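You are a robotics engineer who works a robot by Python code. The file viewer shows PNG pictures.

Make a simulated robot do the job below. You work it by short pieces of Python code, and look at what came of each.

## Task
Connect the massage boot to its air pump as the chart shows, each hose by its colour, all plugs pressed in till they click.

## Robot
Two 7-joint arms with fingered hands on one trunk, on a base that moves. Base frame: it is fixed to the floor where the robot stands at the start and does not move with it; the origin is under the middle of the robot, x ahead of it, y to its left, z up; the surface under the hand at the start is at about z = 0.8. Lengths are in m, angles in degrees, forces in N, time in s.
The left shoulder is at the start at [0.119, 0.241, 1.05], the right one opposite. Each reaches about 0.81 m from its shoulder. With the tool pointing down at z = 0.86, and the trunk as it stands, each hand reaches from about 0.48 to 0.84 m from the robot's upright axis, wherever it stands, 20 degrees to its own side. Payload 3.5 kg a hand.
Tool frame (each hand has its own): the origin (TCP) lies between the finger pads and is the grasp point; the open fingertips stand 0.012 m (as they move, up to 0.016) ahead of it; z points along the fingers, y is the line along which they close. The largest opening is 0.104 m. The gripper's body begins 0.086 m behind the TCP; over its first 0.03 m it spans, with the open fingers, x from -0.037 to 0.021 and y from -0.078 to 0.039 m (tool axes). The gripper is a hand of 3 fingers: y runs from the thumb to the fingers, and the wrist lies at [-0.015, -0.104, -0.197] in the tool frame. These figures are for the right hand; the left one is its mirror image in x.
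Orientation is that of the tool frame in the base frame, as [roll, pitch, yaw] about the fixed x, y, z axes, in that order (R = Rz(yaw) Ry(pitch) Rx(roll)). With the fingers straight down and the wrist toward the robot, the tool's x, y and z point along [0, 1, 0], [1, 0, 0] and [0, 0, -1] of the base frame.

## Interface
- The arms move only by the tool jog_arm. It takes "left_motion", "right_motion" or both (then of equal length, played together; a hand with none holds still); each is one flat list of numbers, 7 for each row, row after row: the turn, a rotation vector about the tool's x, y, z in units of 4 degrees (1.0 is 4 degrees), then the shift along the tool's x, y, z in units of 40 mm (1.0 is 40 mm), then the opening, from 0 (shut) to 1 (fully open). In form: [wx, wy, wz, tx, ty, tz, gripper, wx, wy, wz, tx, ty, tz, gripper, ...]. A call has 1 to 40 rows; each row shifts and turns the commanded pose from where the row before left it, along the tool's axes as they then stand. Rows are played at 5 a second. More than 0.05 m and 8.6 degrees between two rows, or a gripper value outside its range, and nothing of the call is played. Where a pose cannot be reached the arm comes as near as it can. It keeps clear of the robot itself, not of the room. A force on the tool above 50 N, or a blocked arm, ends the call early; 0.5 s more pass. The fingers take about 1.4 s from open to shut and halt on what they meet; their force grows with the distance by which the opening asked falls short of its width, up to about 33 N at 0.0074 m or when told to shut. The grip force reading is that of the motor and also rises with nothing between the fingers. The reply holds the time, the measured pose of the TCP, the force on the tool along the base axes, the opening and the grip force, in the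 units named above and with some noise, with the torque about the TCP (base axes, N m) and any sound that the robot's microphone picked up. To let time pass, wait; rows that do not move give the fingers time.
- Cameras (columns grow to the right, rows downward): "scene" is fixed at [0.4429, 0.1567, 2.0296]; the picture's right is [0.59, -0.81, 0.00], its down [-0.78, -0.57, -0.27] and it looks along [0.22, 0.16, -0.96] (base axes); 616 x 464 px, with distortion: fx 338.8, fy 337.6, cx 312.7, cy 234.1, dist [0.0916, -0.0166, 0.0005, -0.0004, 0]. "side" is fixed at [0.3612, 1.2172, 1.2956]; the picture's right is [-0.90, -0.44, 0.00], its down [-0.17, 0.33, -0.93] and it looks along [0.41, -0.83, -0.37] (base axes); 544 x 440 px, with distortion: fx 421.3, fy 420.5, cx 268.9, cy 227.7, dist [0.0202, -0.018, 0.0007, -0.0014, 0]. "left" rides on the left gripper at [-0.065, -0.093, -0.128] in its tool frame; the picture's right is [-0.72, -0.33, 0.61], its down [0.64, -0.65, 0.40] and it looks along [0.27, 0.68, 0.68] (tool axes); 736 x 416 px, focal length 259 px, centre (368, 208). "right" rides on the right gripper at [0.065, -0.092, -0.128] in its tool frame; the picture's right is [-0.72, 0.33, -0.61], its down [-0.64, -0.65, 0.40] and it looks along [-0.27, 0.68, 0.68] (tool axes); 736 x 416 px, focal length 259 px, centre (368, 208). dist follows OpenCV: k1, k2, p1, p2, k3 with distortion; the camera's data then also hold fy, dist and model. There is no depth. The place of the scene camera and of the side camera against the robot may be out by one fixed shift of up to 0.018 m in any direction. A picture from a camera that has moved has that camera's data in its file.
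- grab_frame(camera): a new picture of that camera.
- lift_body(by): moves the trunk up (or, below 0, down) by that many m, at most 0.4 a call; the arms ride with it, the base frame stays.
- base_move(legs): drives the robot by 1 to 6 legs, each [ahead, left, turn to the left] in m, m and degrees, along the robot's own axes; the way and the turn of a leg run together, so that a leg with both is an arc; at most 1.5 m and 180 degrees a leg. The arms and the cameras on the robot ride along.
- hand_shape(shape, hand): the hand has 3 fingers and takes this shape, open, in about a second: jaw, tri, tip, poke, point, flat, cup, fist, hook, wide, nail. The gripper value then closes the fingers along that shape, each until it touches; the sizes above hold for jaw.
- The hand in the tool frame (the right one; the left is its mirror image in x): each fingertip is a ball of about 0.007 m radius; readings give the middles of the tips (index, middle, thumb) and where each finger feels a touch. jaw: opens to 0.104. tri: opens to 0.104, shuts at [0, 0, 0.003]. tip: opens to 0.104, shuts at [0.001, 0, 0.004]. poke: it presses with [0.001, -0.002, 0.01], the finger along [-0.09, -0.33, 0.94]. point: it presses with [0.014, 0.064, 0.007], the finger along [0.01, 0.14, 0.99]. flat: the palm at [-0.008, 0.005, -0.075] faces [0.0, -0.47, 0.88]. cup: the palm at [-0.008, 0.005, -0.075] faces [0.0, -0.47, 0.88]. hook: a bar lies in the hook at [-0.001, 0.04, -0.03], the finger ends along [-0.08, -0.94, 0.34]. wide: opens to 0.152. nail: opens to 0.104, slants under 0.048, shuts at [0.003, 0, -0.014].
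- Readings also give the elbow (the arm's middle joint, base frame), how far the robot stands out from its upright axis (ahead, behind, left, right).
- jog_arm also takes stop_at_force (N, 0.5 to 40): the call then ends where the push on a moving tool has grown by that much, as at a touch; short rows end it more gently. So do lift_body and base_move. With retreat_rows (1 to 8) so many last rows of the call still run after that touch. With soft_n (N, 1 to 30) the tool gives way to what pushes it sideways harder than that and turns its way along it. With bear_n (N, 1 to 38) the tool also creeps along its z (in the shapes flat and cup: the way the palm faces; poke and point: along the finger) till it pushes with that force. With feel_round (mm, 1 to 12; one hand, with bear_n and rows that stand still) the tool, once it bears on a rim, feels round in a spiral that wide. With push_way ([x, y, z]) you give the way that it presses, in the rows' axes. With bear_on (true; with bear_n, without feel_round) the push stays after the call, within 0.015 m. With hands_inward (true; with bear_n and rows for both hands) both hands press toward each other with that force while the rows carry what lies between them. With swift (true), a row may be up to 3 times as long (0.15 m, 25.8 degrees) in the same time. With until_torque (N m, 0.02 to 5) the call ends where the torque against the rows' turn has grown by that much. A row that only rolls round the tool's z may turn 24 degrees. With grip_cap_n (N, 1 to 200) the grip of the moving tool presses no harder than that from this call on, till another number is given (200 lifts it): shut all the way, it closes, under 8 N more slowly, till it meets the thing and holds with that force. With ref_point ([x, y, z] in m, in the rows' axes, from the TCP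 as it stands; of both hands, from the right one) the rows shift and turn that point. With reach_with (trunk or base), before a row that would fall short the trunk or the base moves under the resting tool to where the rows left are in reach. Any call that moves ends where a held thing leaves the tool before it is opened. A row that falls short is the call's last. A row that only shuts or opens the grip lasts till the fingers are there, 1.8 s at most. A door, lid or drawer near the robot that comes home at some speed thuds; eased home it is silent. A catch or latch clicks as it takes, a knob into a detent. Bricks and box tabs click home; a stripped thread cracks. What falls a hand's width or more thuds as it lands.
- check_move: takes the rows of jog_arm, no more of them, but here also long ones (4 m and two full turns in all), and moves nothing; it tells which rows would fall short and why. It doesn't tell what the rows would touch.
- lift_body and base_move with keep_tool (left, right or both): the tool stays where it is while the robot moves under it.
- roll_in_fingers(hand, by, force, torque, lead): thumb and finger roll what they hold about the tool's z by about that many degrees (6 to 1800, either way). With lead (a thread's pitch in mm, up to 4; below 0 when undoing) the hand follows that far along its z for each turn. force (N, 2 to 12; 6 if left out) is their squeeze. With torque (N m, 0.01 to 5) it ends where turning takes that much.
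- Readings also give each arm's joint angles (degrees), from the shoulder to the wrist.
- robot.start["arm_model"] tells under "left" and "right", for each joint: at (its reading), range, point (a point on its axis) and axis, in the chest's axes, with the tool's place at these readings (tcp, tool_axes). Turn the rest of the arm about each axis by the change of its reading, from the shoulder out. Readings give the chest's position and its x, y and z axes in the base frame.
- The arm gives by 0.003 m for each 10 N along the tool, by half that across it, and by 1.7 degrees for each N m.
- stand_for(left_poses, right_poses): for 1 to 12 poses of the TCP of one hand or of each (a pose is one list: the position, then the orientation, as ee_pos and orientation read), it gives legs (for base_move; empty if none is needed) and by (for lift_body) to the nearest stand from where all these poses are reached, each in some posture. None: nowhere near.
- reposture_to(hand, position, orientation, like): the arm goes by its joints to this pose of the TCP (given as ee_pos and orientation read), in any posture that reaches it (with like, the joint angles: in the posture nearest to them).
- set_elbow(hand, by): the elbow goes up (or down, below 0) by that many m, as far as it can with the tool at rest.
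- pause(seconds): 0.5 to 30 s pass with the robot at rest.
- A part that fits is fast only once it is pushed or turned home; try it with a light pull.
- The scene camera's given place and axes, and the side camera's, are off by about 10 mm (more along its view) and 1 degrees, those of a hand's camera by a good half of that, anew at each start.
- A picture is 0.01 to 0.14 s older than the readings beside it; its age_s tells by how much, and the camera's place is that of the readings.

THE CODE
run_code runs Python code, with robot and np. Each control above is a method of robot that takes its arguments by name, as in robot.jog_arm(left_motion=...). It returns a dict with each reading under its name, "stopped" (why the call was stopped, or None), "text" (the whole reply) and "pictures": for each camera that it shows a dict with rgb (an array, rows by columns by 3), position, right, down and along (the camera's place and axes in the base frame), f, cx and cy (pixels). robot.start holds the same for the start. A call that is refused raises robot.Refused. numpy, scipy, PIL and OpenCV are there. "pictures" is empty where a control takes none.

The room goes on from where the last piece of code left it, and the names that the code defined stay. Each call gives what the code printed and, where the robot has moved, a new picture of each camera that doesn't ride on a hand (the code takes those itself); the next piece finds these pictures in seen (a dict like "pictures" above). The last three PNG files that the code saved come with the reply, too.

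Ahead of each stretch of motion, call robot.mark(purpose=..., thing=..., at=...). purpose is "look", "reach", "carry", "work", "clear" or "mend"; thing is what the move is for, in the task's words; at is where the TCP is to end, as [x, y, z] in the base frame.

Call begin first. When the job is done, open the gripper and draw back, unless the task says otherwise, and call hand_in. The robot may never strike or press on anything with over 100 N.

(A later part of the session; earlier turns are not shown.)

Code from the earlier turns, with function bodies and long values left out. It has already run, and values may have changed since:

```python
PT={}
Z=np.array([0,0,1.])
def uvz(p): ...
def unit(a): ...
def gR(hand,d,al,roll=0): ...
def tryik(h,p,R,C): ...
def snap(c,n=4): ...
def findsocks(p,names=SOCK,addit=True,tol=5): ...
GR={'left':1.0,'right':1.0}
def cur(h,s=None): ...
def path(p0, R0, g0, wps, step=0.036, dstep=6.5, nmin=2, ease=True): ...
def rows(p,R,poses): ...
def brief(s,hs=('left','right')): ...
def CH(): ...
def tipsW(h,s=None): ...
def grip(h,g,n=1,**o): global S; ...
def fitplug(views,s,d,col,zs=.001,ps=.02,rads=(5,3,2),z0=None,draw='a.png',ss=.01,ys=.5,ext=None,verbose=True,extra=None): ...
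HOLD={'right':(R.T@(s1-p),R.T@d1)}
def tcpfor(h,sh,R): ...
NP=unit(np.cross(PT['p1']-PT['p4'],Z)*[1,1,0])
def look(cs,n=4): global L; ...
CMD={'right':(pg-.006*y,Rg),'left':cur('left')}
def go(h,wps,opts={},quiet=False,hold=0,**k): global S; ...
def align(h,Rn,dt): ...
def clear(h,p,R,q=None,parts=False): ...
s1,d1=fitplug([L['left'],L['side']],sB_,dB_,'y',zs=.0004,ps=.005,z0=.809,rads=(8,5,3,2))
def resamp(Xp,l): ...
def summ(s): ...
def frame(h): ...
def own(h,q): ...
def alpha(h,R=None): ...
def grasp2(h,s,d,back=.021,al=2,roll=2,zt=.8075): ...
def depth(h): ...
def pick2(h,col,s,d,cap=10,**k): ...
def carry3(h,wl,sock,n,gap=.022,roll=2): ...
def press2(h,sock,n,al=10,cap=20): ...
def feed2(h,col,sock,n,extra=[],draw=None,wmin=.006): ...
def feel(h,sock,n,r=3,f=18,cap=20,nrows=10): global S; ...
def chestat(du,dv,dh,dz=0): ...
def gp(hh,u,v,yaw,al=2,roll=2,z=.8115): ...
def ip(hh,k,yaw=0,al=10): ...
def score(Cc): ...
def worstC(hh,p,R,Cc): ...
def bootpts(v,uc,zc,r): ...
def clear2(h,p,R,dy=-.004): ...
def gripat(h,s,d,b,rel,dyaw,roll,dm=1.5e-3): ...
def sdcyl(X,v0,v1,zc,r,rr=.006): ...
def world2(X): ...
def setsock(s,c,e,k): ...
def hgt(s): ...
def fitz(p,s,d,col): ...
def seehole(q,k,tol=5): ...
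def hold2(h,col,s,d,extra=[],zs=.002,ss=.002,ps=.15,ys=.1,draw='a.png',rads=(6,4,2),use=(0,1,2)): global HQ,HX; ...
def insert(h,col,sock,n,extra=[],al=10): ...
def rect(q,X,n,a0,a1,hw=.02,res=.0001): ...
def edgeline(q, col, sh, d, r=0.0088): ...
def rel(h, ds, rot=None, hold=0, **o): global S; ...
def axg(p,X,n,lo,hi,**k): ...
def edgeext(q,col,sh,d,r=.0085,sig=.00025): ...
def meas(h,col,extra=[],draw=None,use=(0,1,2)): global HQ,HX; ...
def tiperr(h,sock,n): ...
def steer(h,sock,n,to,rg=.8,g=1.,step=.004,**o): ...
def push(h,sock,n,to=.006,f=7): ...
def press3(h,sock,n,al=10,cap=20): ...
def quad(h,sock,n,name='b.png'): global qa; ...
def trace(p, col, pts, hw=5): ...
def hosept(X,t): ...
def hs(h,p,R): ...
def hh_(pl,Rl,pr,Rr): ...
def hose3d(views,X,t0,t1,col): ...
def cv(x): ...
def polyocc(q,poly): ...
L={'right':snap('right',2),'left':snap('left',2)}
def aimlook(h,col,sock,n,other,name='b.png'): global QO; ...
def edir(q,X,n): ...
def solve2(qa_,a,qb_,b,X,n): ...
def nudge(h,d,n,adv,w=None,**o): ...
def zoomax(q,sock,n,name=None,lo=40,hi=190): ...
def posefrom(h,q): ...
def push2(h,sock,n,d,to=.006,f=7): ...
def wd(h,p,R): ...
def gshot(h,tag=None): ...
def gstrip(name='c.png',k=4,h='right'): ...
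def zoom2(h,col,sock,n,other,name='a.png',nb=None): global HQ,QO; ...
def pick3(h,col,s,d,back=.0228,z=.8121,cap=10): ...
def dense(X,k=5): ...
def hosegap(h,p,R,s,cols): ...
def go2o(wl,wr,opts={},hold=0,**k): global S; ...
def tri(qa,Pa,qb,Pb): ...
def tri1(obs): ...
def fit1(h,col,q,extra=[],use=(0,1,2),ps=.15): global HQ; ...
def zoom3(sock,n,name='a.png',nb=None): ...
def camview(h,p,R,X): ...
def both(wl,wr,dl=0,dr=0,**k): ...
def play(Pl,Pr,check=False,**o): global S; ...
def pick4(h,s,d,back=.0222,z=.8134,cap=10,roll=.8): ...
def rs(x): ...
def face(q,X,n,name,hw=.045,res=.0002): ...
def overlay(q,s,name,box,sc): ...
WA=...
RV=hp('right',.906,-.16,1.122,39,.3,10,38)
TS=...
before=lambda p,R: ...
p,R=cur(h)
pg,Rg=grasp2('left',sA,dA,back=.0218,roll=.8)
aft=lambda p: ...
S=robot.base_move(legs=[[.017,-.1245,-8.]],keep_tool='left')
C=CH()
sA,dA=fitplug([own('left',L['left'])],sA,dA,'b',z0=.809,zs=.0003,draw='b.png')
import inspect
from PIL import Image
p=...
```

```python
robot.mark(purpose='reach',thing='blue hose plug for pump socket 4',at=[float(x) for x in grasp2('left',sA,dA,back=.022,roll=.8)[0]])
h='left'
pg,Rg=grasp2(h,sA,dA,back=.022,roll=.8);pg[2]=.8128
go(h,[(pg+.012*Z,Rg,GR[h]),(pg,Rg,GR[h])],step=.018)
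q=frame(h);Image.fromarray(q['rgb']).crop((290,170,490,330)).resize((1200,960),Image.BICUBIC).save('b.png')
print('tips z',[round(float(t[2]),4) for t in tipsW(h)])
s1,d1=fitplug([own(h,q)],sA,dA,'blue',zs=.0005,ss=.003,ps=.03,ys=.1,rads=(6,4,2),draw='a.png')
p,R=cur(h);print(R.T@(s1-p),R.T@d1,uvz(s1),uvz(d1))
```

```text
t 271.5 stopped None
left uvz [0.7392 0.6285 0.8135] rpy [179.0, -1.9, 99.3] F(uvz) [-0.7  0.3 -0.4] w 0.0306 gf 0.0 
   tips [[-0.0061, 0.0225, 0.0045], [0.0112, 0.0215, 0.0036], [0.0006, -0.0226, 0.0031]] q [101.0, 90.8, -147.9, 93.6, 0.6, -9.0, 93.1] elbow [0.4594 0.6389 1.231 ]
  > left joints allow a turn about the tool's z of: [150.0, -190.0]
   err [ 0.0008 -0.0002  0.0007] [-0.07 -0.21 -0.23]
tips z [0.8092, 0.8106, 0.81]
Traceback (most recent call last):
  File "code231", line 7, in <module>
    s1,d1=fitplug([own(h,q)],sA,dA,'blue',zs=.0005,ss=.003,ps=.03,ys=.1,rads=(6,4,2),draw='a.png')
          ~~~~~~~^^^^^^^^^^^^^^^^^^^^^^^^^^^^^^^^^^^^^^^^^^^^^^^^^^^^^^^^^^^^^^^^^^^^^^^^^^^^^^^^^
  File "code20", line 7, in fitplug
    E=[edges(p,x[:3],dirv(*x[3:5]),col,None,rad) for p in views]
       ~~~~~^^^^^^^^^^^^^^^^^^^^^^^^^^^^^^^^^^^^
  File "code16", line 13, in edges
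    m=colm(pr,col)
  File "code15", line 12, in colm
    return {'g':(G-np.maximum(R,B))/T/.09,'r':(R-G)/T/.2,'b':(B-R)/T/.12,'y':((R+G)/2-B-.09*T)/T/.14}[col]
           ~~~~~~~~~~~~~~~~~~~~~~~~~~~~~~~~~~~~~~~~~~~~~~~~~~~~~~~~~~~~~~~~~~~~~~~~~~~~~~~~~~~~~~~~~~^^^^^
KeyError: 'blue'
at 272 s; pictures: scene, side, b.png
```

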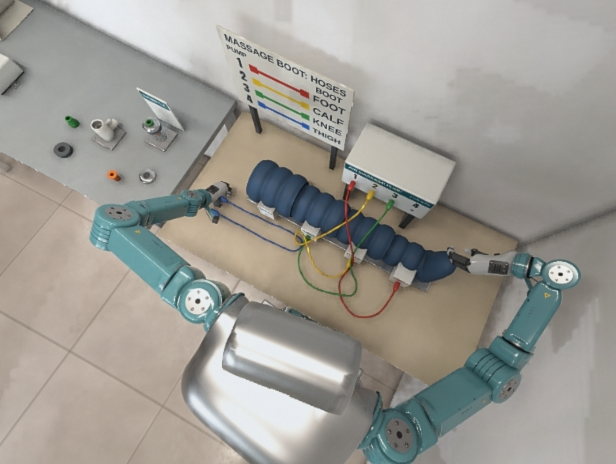

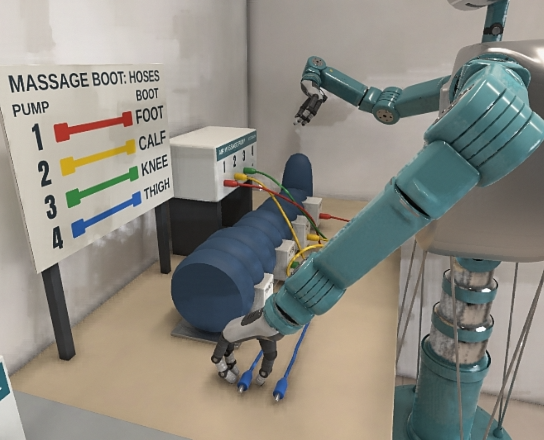

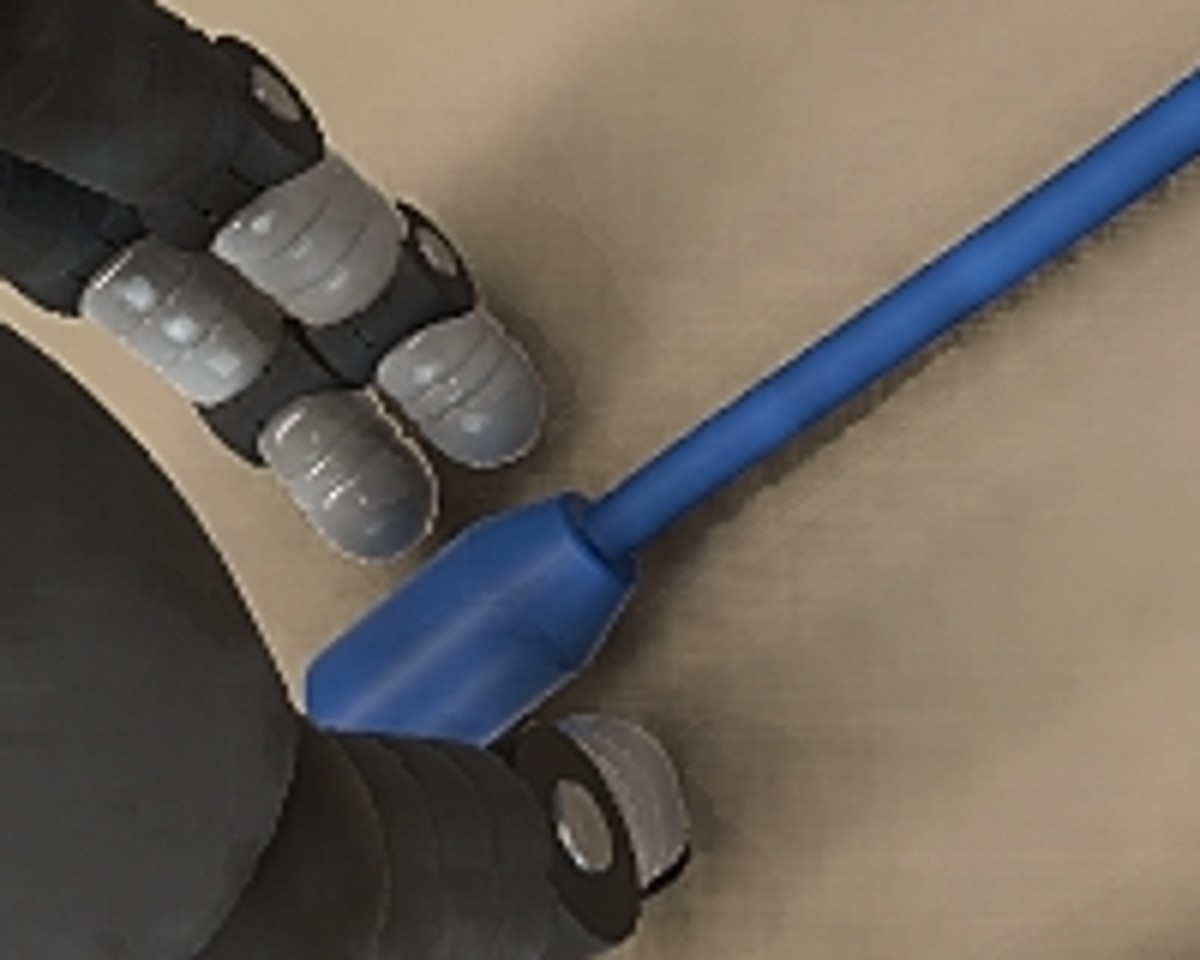

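```python
q=frame(h)
s1,d1=fitplug([own(h,q)],sA,dA,'b',zs=.0005,ss=.003,ps=.03,ys=.1,rads=(6,4,2),draw='a.png')
p,R=cur(h);print(R.T@(s1-p),R.T@d1,uvz(s1),uvz(d1))
```

```text
shoulder [0.7388 0.6511 0.809 ] yaw 91.6 pitch 0.7 sd [0.0004 0.0004 0.0004] [1.3 1.6] n [64] rms 0.35
[ 0.0224 -0.0002  0.0052] [ 0.9997 -0.0109  0.0204] [0.7388 0.6511 0.809 ] [-0.0272  0.9996  0.0126]
at 272 s; pictures: a.png
```

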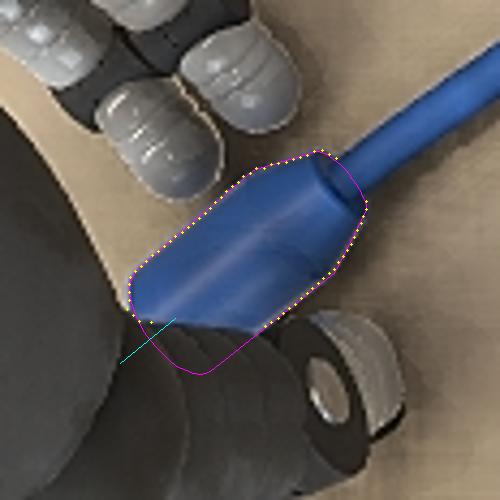

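```python
rel(h,[-.0016*Z+.0004*d1])
grip(h,0.,grip_cap_n=9);print('tips z',[round(float(t[2]),4) for t in tipsW(h)])
print([l for l in S['text'].split('\n') if l.startswith('left') and ('touch' in l or 'force' in l)])
sg,dg=hold2(h,'b',s1,d1,use=(1,),zs=.001,ps=.05)
```

```text
t 272.1 stopped None
left uvz [0.7394 0.6278 0.8133] rpy [179.0, -1.8, 99.4] F(uvz) [-0.9  0.1 13.9] w 0.0314 gf 0.1 
   tips [[-0.0061, 0.0225, 0.0045], [0.0112, 0.0215, 0.0036], [0.0, -0.0239, 0.0027]] q [100.2, 90.1, -147.7, 93.0, -2.2, -8.6, 96.6] elbow [0.4616 0.6393 1.2269]
  > left_touch: [-, -, [-0.0039, -0.0273, 0.0116]]
  > left joints allow a turn about the tool's z of: [120.0, -190.0]
   moved [ 0.0002 -0.0007 -0.0002]
t 273.0 stopped None
left uvz [0.7406 0.6255 0.8115] rpy [179.6, -1.6, 99.5] F(uvz) [-3.8 -1.2 29.6] w 0.016 gf 0.0 
   tips [[-0.0053, 0.0119, 0.0039], [0.0102, 0.0109, 0.0039], [0.0008, -0.0239, 0.0037]] q [99.9, 89.3, -147.6, 92.3, 0.9, -8.2, 94.4] elbow [0.4682 0.6375 1.23  ]
  > left_mean force: [-4.04, -1.24, 22.15]
  > left_touch: [[-0.01, 0.0114, 0.0125], -, [-0.0026, -0.0281, 0.0113]]
  > right_mean force: [-0.06, 0.17, -0.02]
  > left joints allow a turn about the tool's z of: [120.0, -190.0]
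tips z [0.8075, 0.808, 0.8077]
['left_contact_force: [-3.6, -1.7, 29.6]', 'left_mean force: [-4.04, -1.24, 22.15]', 'left_grasp_force: 0.0', 'left_touch: [[-0.01, 0.0114, 0.0125], -, [-0.0026, -0.0281, 0.0113]]']
shoulder [0.7397 0.6503 0.809 ] yaw 89.7 pitch 1.3 sd [0.0012 0.0007 0.001 ] [4.3 2.8] n [10] rms 0.59
hold (array([ 0.0247, -0.0004,  0.0031]), array([0.9996, 0.0259, 0.0061])) rel alpha 0.3 (behind shoulder, depth, touch depth) mm [(30.0, 0.9, -8.6), (14.0, 0.8, None), (25.0, 0.7, -7.6)] w 0.016
at 273 s; pictures: scene, side, a.png
```

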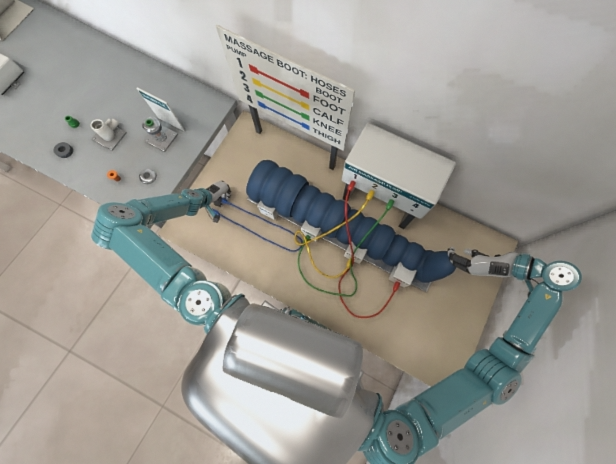

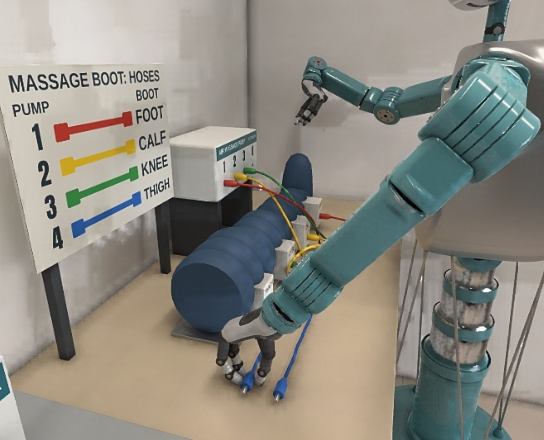

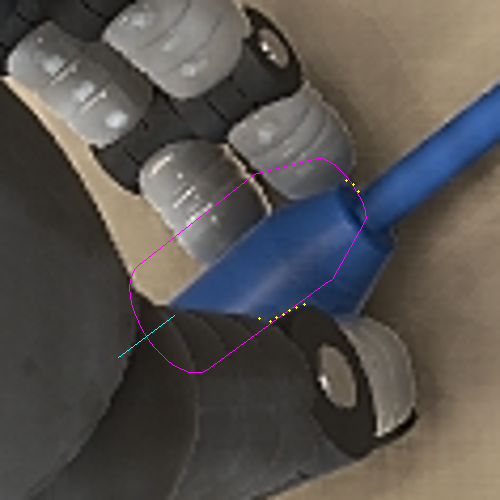

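```python
print([l for l in S['text'].split('\n') if l.startswith(('chest','trunk','left_ee','left_ft'))])
robot.mark(purpose='mend',thing='blue hose plug: ease the fingertips off the table',at=[float(x) for x in cur(h)[0]+.002*Z])
rel(h,[.002*Z],hold=2)
print('tips z',[round(float(t[2]),4) for t in tipsW(h)])
print([l for l in S['text'].split('\n') if l.startswith(('chest','trunk','left_ee','left_ft'))])
q=frame(h);Image.fromarray(q['rgb']).crop((290,170,490,330)).resize((1200,960),Image.BICUBIC).save('b.png')
```

```text
['left_ee_pos: [0.6419, 0.7264, 0.8115]', 'left_ft_torque: [-0.2, 0.82, -0.04]', 'trunk travel left (down, up): [-0.349, 0.405]', 'chest position: [0.3482, 0.1529, 1.2556]', 'chest axes: [[0.9951, 0.0415, -0.09], [-0.0414, 0.9991, 0.0023], [0.09, 0.0015, 0.9959]]']
t 274.2 stopped None
left uvz [0.7405 0.625  0.8114] rpy [179.8, -1.9, 99.4] F(uvz) [-1.2 -2.  14.3] w 0.0043 gf 8.9 
   tips [[-0.0062, 0.0017, 0.0036], [0.0108, 0.0048, 0.0038], [0.0012, -0.0232, 0.0042]] q [99.2, 89.9, -146.2, 93.1, 5.5, -8.9, 89.2] elbow [0.4617 0.6395 1.2285]
  > left_mean force: [-3.36, -2.14, 22.53]
  > left_touch: [[-0.0051, -0.0021, 0.0037], [0.0115, -0.0005, 0.0038], [0.0009, -0.0234, 0.0079]]
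  > right_mean force: [0.48, -0.13, -0.2]
  > left joints allow a turn about the tool's z of: [310.0, -190.0]
   moved [-0.0001 -0.0005 -0.0001]
tips z [0.8076, 0.808, 0.8072]
['left_ee_pos: [0.6419, 0.7259, 0.8114]', 'left_ft_torque: [-0.08, 0.42, 0.08]', 'trunk travel left (down, up): [-0.349, 0.405]', 'chest position: [0.3495, 0.156, 1.2537]', 'chest axes: [[0.995, 0.0411, -0.0912], [-0.0412, 0.9992, 0.0012], [0.0912, 0.0026, 0.9958]]']
at 274 s; pictures: scene, side, b.png
```

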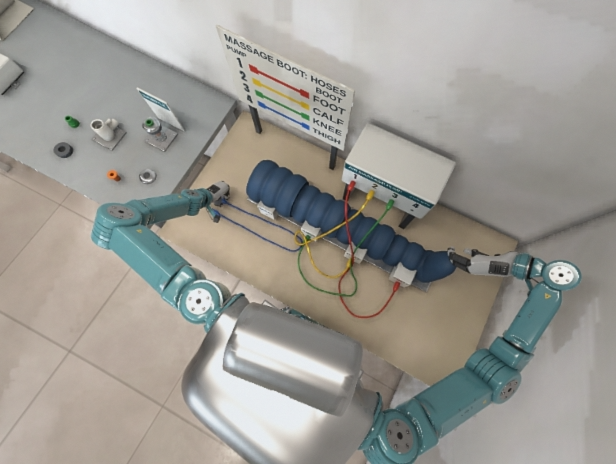

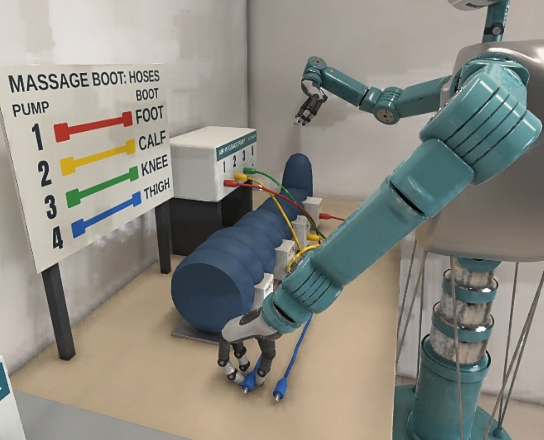

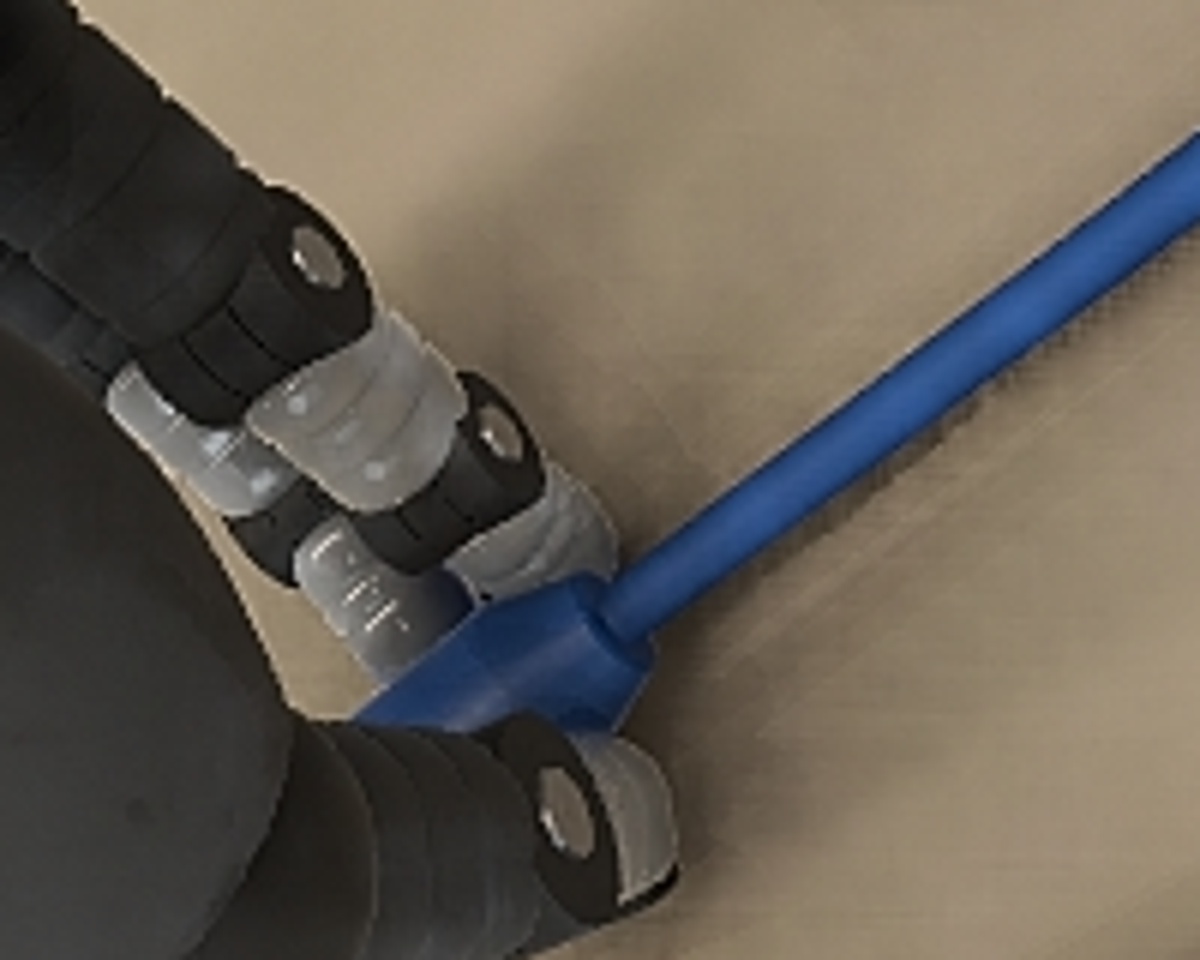

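```python
p,R=cur(h)
s0=p+R@np.array([.0245,-.009,.0032]);s0[2]=.809
for yy in (-.007,-.010):
    s0=p+R@np.array([.0245,yy,.0032]);s0[2]=.809
    sg,dg=fitplug([own(h,q)],s0,d1,'b',zs=.001,ss=.004,ps=.05,ys=.15,rads=(10,6,4,2),draw='a.png')
    print(R.T@(sg-p),R.T@dg)
sd_=snap('side',4)
Image.fromarray(sd_['rgb']).crop((195,320,315,420)).resize((1080,900),Image.BICUBIC).save('c.png')
```

```text
shoulder [0.7298 0.6489 0.8087] yaw 93.3 pitch 1.1 sd [0.0007 0.0007 0.001 ] [1.8 2.7] n [33] rms 0.37
[ 0.024  -0.0103  0.0035] [ 0.9992 -0.0387  0.0139]
shoulder [0.7296 0.6488 0.8088] yaw 93.3 pitch 1.1 sd [0.0007 0.0007 0.001 ] [1.8 2.7] n [33] rms 0.36
[ 0.0239 -0.0104  0.0033] [ 0.9991 -0.0402  0.0145]
at 274 s; pictures: a.png, c.png
```

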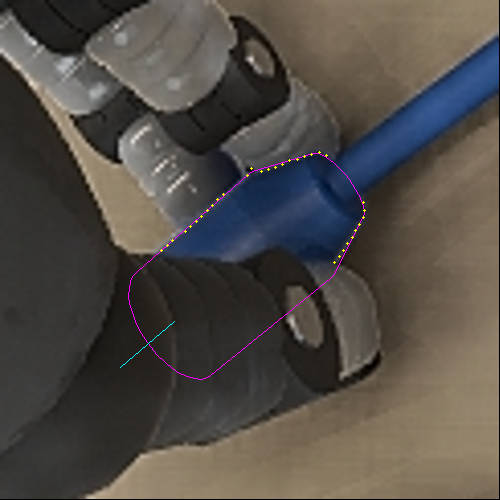

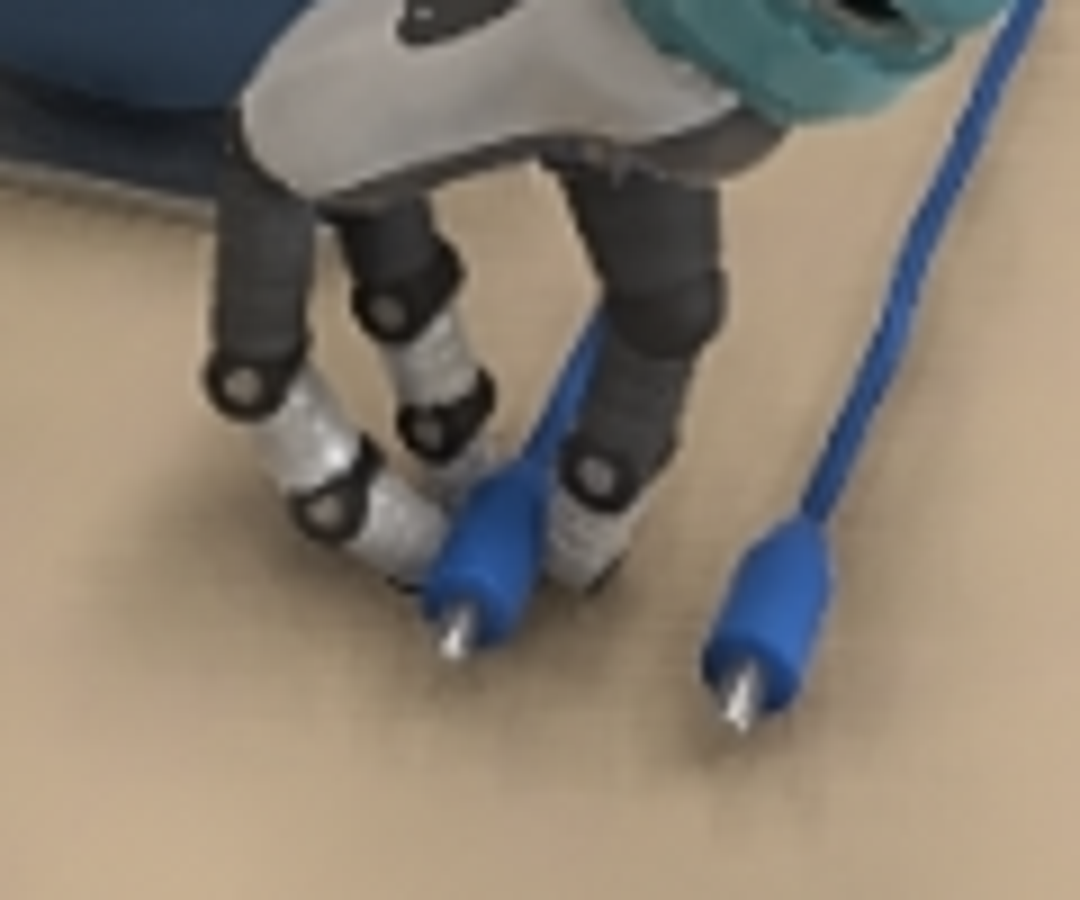

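```python
s2,d2=sg.copy(),dg.copy()
p,R=cur(h);print(uvz(p))
pg,Rg=grasp2(h,s2,d2,back=.0218,roll=.8)
print(uvz(pg))
robot.mark(purpose='mend',thing='blue hose plug: grip it again at its middle',at=[float(x) for x in pg])
GR[h]=.27
dxy=(pg-p)*[1,1,0]
rel(h,[.003*Z,.0015*Z,dxy*.5,dxy*.5],hold=2)
print('tips z',[round(float(t[2]),4) for t in tipsW(h)])
print([l for l in S['text'].split('\n') if l.startswith(('chest','trunk','left_ee','left_ft'))])
q=frame(h)
sg,dg=fitplug([own(h,q)],s2,d2,'b',zs=.0005,ss=.004,ps=.03,ys=.15,rads=(10,6,4,2),draw='a.png')
p,R=cur(h);print(R.T@(sg-p),R.T@dg)
```

```text
[0.7405 0.625  0.8114]
[0.7309 0.627  0.8114]
t 275.8 stopped None
left uvz [0.7288 0.6292 0.8176] rpy [179.1, -2.1, 99.4] F(uvz) [-0.3 -0.3  0.2] w 0.0283 gf 0.0 
   tips [[-0.0057, 0.0208, 0.0044], [0.0108, 0.0209, 0.0039], [-0.0007, -0.0235, 0.0032]] q [96.6, 92.9, -143.0, 94.9, 4.4, -9.2, 87.6] elbow [0.446  0.641  1.2317]
  > left_mean force: [0.02, -0.29, -0.16]
  > right_mean force: [-0.1, 0.12, 0.13]
  > left joints allow a turn about the tool's z of: [310.0, -180.0]
   moved [-0.0117  0.0042  0.0062]
tips z [0.8133, 0.8144, 0.814]
['left_ee_pos: [0.6297, 0.7284, 0.8176]', 'left_ft_torque: [0.01, -0.01, 0.0]', 'trunk travel left (down, up): [-0.349, 0.405]', 'chest position: [0.3505, 0.156, 1.2568]', 'chest axes: [[0.9951, 0.0412, -0.0901], [-0.0414, 0.9991, 0.0], [0.09, 0.0037, 0.9959]]']
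shoulder [0.7239 0.6526 0.8087] yaw 95.6 pitch 1.5 sd [0.0004 0.0004 0.0005] [1.3 1.6] n [52] rms 0.36
[ 0.0231 -0.0046  0.0097] [ 0.9968 -0.0799  0.0099]
at 276 s; pictures: scene, side, a.png
```

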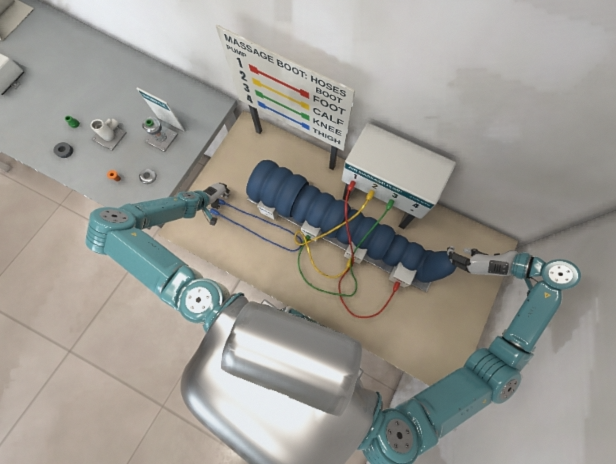

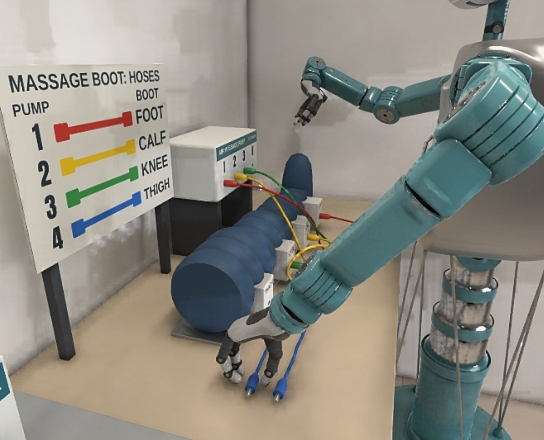

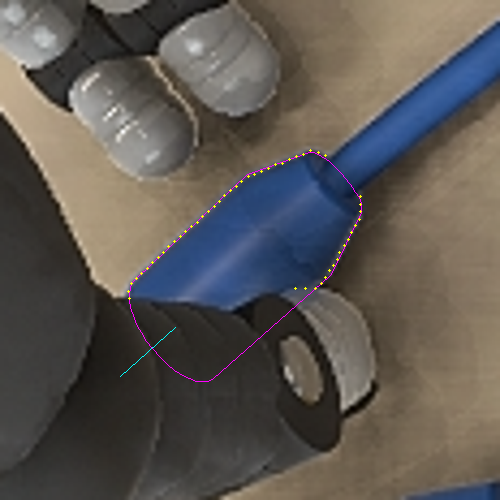

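```python
s2,d2=sg.copy(),dg.copy()
d2u=unit(d2*[1,1,0]+.3*d1*[1,1,0])
pg,Rg=grasp2(h,s2,d2u,back=.0218,roll=.8);pg[2]=.8141
robot.mark(purpose='reach',thing='blue hose plug for pump socket 4',at=[float(x) for x in pg])
CMD[h]=cur(h)
go(h,[(pg,Rg,GR[h])],step=.004,hold=1)
print('tips z',[round(float(t[2]),4) for t in tipsW(h)])
F=S.get(h+'_mean force',S[h+'_contact_force'])[2]
if F<6:
    grip(h,0.,grip_cap_n=9);print('tips z',[round(float(t[2]),4) for t in tipsW(h)])
    sg,dg=hold2(h,'b',s2,d2,use=(1,),zs=.001,ps=.05)
```

```text
t 277.1 stopped None
left uvz [0.7251 0.6316 0.8141] rpy [178.9, -1.9, 103.2] F(uvz) [-0.   0.5  1.1] w 0.0279 gf 0.0 
   tips [[-0.0057, 0.0208, 0.0044], [0.0108, 0.0209, 0.0039], [0.0001, -0.0216, 0.0028]] q [98.6, 92.9, -145.8, 95.8, 0.6, -12.4, 94.4] elbow [0.446  0.6383 1.2299]
  > left joints allow a turn about the tool's z of: [310.0, -180.0]
   err [-0.0006  0.0007  0.    ] [-0.03 -0.31  0.13]
tips z [0.8099, 0.811, 0.8109]
t 278.2 stopped None
left uvz [0.725  0.6315 0.8141] rpy [179.0, -1.9, 103.1] F(uvz) [ 0.6 -0.1  0.7] w 0.0129 gf 8.6 
   tips [[-0.0058, 0.0111, 0.0039], [0.0113, 0.012, 0.0035], [-0.0002, -0.0173, 0.0038]] q [98.6, 92.9, -145.8, 95.8, 0.7, -12.4, 94.3] elbow [0.4473 0.6394 1.2332]
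  > left_mean force: [-0.06, 0.29, 0.14]
  > left_touch: [[-0.0051, 0.0052, 0.0048], [0.0109, 0.0072, 0.0055], [0.0002, -0.0111, 0.004]]
  > right_mean force: [-0.34, 0.05, 0.07]
  > left joints allow a turn about the tool's z of: [310.0, -180.0]
tips z [0.8102, 0.8112, 0.81]
shoulder [0.7214 0.6528 0.8077] yaw 96.9 pitch 2.1 sd [0.0006 0.0005 0.0007] [1.9 2.5] n [43] rms 0.37
hold (array([ 0.0213, -0.0019,  0.0071]), array([ 0.9993, -0.037 , -0.0046])) rel alpha -0.3 (behind shoulder, depth, touch depth) mm [(28.0, -3.3, -0.9), (11.0, -3.6, -2.0), (21.0, -3.4, -0.2)] w 0.0129
at 278 s; pictures: scene, side, a.png
```

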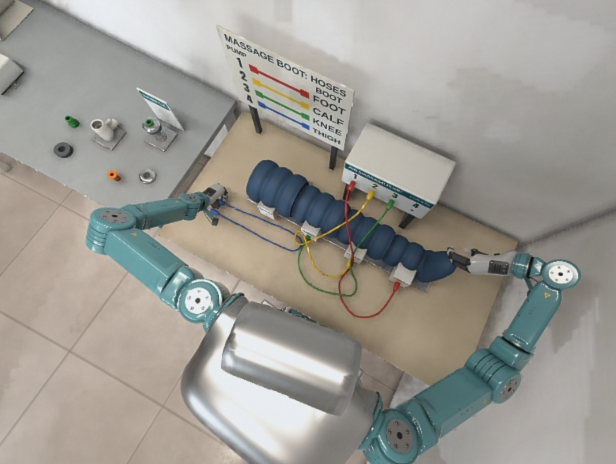

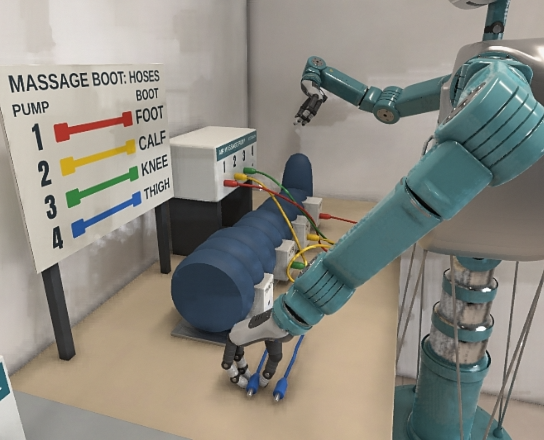

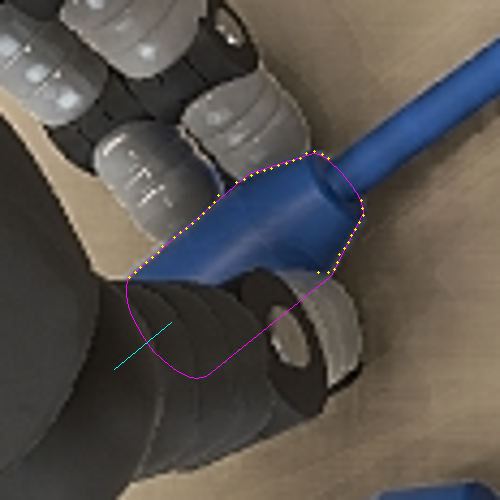

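```python
rel(h,[-.0014*Z,-.0014*Z],hold=2,grip_cap_n=2.5)
print('tips z',[round(float(t[2]),4) for t in tipsW(h)])
grip(h,0.,n=3,grip_cap_n=9);print('tips z',[round(float(t[2]),4) for t in tipsW(h)])
sg,dg=hold2(h,'b',sg,dg,use=(1,),zs=.001,ps=.05)
```

```text
t 279.3 stopped None
left uvz [0.7262 0.6314 0.8124] rpy [178.9, -1.9, 103.2] F(uvz) [-2.4  0.4 11.2] w 0.012 gf 2.6 
   tips [[-0.0058, 0.0111, 0.0039], [0.0113, 0.012, 0.0035], [-0.0002, -0.0173, 0.0038]] q [99.4, 92.1, -147.3, 95.3, -2.5, -12.3, 98.2] elbow [0.4498 0.6428 1.2316]
  > left_mean force: [-1.88, -0.29, 10.07]
  > left_touch: [[-0.0043, 0.0057, 0.004], [0.0117, 0.0064, 0.0045], [-0.0009, -0.0168, 0.0084]]
  > right_mean force: [-0.11, 0.4, -0.38]
  > left joints allow a turn about the tool's z of: [10.0, -180.0]
   moved [ 0.0012 -0.0001 -0.0017]
tips z [0.8085, 0.8095, 0.8083]
t 280.1 stopped None
left uvz [0.7261 0.6313 0.812 ] rpy [179.0, -1.9, 103.1] F(uvz) [-2.8 -0.2 10.1] w 0.0129 gf 9.0 
   tips [[-0.0057, 0.0094, 0.0037], [0.0113, 0.012, 0.0035], [-0.0002, -0.0173, 0.0038]] q [99.3, 92.1, -147.3, 95.3, -2.6, -12.2, 98.2] elbow [0.4498 0.6428 1.2316]
  > left_mean force: [-2.3, -0.61, 10.71]
  > left_touch: [[-0.0039, 0.0054, 0.0036], [0.0111, 0.0051, 0.0027], [-0.0008, -0.0142, 0.0062]]
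  > right_mean force: [-0.2, 0.11, 0.15]
  > left joints allow a turn about the tool's z of: [10.0, -180.0]
tips z [0.8083, 0.8091, 0.8079]
shoulder [0.7215 0.6528 0.8085] yaw 96.5 pitch 1.1 sd [0.0006 0.0005 0.0007] [1.8 2.5] n [41] rms 0.38
hold (array([ 0.0217, -0.0029,  0.0041]), array([ 0.9994, -0.0302,  0.0142])) rel alpha 0.8 (behind shoulder, depth, touch depth) mm [(28.0, -0.0, 0.1), (11.0, -0.5, 0.8), (21.0, -0.0, -2.4)] w 0.0129
at 280 s; pictures: scene, side, a.png
```

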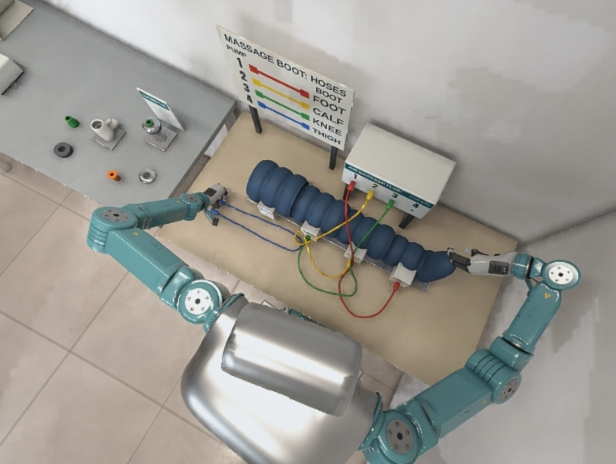

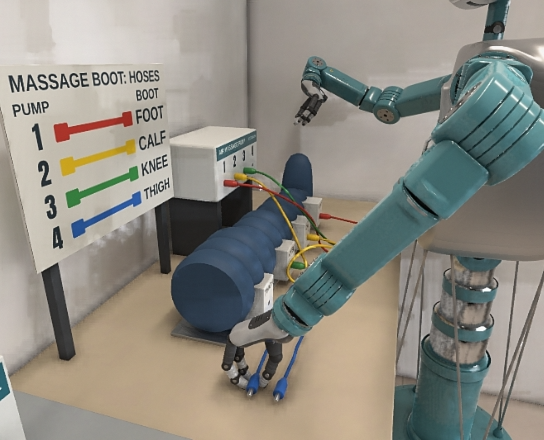

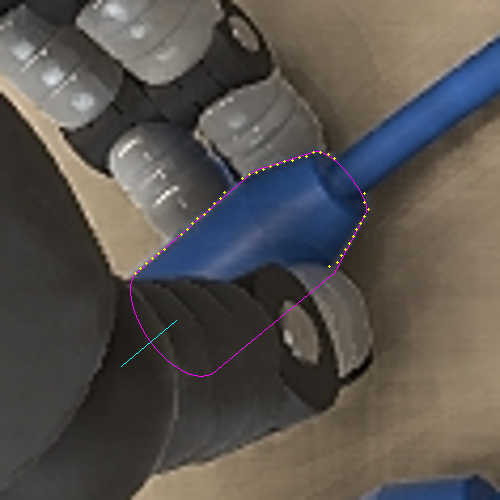

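```python
CMD[h]=(cur(h)[0]-.0012*Z,cur(h)[1])
WA2=[(.722,.653,.83,93)]+WA[1:]
def carryA(WA2,gap_=.022):
    wl=carry3('left',WA2,'p4',NP,roll=0)
    Ri=align('left',gR('left',NP,4,0),unit(NP+.03*Z));wl[-1]=(tcpfor('left',PT['p4']-gap_*NP,Ri),Ri,0)
    return wl
wl=carryA(WA2)
Pl,Pr=both(wl,[RV],step=.044,dstep=8)
print(len(Pl))
if len(Pl)<=40:
    r=dict(left_motion=rows(*CMD['left'],Pl),right_motion=rows(*CMD['right'],Pr));print(robot.check_move(**r)['text'])
for (p_,R_,g_),(pr_,Rr_,_) in zip(Pl,Pr):
    b=tryik('left',p_,R_,CH())
    print(uvz(p_),np.round(clear('left',p_,R_),3),hh_(p_,R_,pr_,Rr_)[0],round(wd('left',p_,R_),3),np.round(b[1]).astype(int) if np.abs(b[1]).max()>7 else np.round(np.degrees(b[1])).astype(int),round(float(b[0]),2))
```

```text
38
every row is in reach
left fingertips at the last pose, as now bent (base frame): [[0.897, 0.113, 1.009], [0.914, 0.113, 1.01], [0.9, 0.14, 1.01]]
right fingertips at the last pose, as now bent (base frame): [[0.904, -0.014, 1.118], [0.913, -0.005, 1.129], [0.939, -0.041, 1.115]]
[0.726  0.6314 0.826 ] [0.423 0.04 ] 0.71 0.43 [-14  30  38  96  48 -62 -22] 47.52
[0.7266 0.6311 0.8542] [0.415 0.034] 0.712 0.414 [ -9  26  44 101  45 -71 -30] 43.1
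[0.7301 0.629  0.8872] [0.404 0.029] 0.713 0.394 [-13  30  43 107  47 -71 -30] 37.49
[0.7357 0.6253 0.9173] [0.392 0.031] 0.713 0.376 [-15  34  43 111  49 -71 -32] 32.93
[0.742  0.6206 0.945 ] [0.381 0.035] 0.71 0.361 [-17  37  44 115  51 -72 -34] 29.12
[0.748  0.6153 0.971 ] [0.371 0.043] 0.702 0.348 [-18  40  44 118  52 -72 -37] 25.82
[0.7523 0.6098 0.9958] [0.362 0.055] 0.69 0.337 [-20  43  46 121  55 -72 -42] 23.09
[0.755  0.6023 1.0221] [0.354 0.072] 0.681 0.336 [-21  45  49 121  63 -73 -48] 22.78
[0.7567 0.5918 1.0498] [0.346 0.092] 0.672 0.335 [-22  48  53 121  71 -74 -54] 22.6
[0.7578 0.579  1.0767] [0.333 0.113] 0.66 0.335 [-22  51  56 121  79 -75 -60] 22.71
[0.7587 0.5642 1.1002] [0.322 0.134] 0.644 0.337 [-22  54  58 121  86 -77 -65] 23.13
[0.7596 0.5481 1.118 ] [0.312 0.15 ] 0.628 0.339 [-22  57  59 120  93 -78 -71] 23.78
[0.7609 0.531  1.1278] [0.302 0.161] 0.611 0.342 [-21  59  58 119  98 -79 -77] 24.54
[0.7629 0.5131 1.1292] [0.289 0.163] 0.594 0.349 [-19  61  55 118 103 -79 -83] 26.23
[0.7653 0.4928 1.1296] [0.275 0.164] 0.576 0.358 [-17  64  51 116 108 -80 -88] 28.33
[0.768  0.47   1.1299] [0.26  0.163] 0.556 0.365 [-13  68  44 114 113 -81 -92] 30.24
[0.771  0.4449 1.1302] [0.244 0.163] 0.534 0.372 [ -5  71  34 112 117 -81 -97] 32.07
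[0.7742 0.4178 1.1304] [0.226 0.163] 0.511 0.38 [-14  84  32 110 -51  73  73] 33.97
[0.7777 0.3889 1.1305] [0.209 0.163] 0.485 0.388 [-14  97  22 108 -37  67  60] 36.13
[0.7814 0.3585 1.1306] [0.194 0.163] 0.458 0.398 [ -39  103   46  105  146  -69 -124] 18.21
[0.7855 0.3243 1.1305] [0.168 0.164] 0.428 0.407 [ -47  110   52  103  149  -69 -128] 14.64
[0.7907 0.2816 1.1258] [0.143 0.165] 0.386 0.408 [ -52  117   56  103  150  -66 -125] 13.62
[0.796  0.2394 1.1175] [0.129 0.161] 0.345 0.413 [ -57  124   59  101  150  -63 -123] 9.26
[0.8011 0.1976 1.1076] [0.123 0.152] 0.306 0.423 [ -61  132   62   98  150  -60 -121] 5.23
[0.8062 0.156  1.0968] [0.116 0.142] 0.267 0.438 [ -65  140   65   94  150  -59 -119] 1.36
[0.8113 0.1144 1.0859] [0.11  0.137] 0.229 0.457 [ -66  147   65   88  152  -59 -119] -14.41
[0.8162 0.0726 1.0756] [0.103 0.133] 0.194 0.481 [ 80  23 -66  80 111 -82 -98] 32.52
[0.8199 0.0305 1.0662] [0.1   0.125] 0.156 0.5 [ 81  15 -67  73 108 -81 -95] 33.97
[ 0.8224 -0.0118  1.057 ] [0.097 0.118] 0.121 0.521 [ 82   7 -68  65 106 -79 -93] 30.05
[ 0.8256 -0.0538  1.0471] [0.09  0.105] 0.087 0.545 [ 84  -2 -70  53 105 -78 -92] 20.85
[ 0.8351 -0.0808  1.0365] [0.077 0.075] 0.057 0.568 [ 86 -11 -72  37 105 -77 -93] 11.71
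[ 0.8429 -0.0791  1.0324] [0.071 0.071] 0.049 0.568 [ 86 -11 -72  37 103 -75 -85] 12.21
[ 0.8501 -0.0739  1.0292] [0.067 0.071] 0.044 0.566 [ 85  -9 -72  39 101 -72 -77] 13.65
[ 0.8584 -0.0659  1.0264] [0.061 0.074] 0.043 0.563 [ 84  -8 -71  41  98 -71 -68] 15.29
[ 0.8689 -0.0559  1.0231] [0.053 0.08 ] 0.049 0.562 [ 84  -6 -70  42  95 -70 -61] 16.55
[ 0.8858 -0.0388  1.0188] [0.039 0.085] 0.063 0.562 [ 83  -5 -68  42  91 -69 -55] 18.26
[ 0.9021 -0.0192  1.0156] [0.022 0.085] 0.083 0.563 [ 82  -3 -65  41  88 -70 -53] 19.85
[ 0.9101 -0.0096  1.0141] [0.014 0.086] 0.094 0.564 [ 81  -3 -63  40  87 -70 -52] 20.41
at 280 s; pictures: scene, side
```

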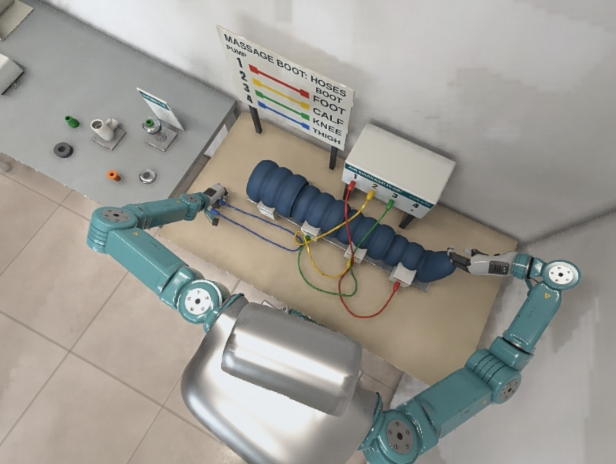

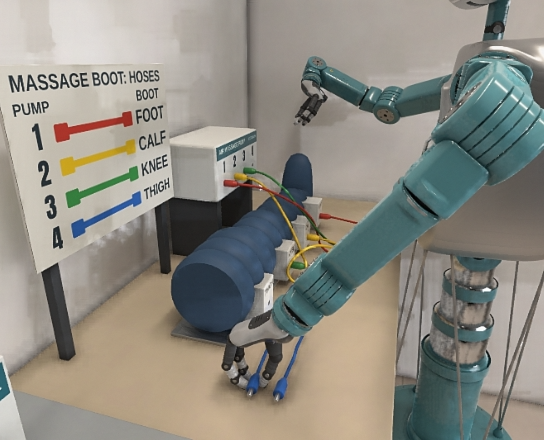

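```python
robot.mark(purpose='carry',thing='blue hose plug to pump socket 4',at=[float(x) for x in wl[-1][0]])
go(h,wl[:3],opts=dict(grip_cap_n=8),step=.044,dstep=8)
qr=gshot(h);sg,dg=fit1(h,'b',qr,use=(1,))
Image.fromarray(qr['rgb']).resize((1472,832)).save('b.png')
```

```text
t 283.6 stopped None
left uvz [0.7633 0.5248 1.1301] rpy [179.9, -40.4, 18.5] F(uvz) [ 0.3  0.3 -0.5] w 0.0108 gf 8.0 
   tips [[-0.006, 0.0113, 0.0051], [0.0113, 0.012, 0.0035], [-0.0008, -0.0159, 0.0031]] q [77.7, 114.4, -71.8, 119.0, 129.3, -43.9, -96.5] elbow [0.3511 0.6332 1.2964]
  > left_touch: [[-0.0055, 0.0061, 0.0038], [0.0114, 0.0066, 0.0037], [-0.0012, -0.0112, 0.0026]]
  > left joints allow a turn about the tool's z of: [150.0, -70.0]
   err [0.0017 0.001  0.0012] [-0.2   0.37  0.08]
   edge: n 32 span -22.5..-6.5 mm, tip off 0.4 mm, mid off 0.4 mm, slope 0.0 deg, rms 0.08
shoulder [0.7818 0.5306 1.14  ] yaw 13.8 pitch 41.8 sd [0.0013 0.0005 0.0008] [3.  3.1] n [27] rms 0.35
   turned 2.5 rel alpha -1.5 [(28.0, -0.5, 1.3), (10.0, -1.7, -0.2), (21.0, -2.4, 0.5)]
at 284 s; pictures: scene, side, b.png
```

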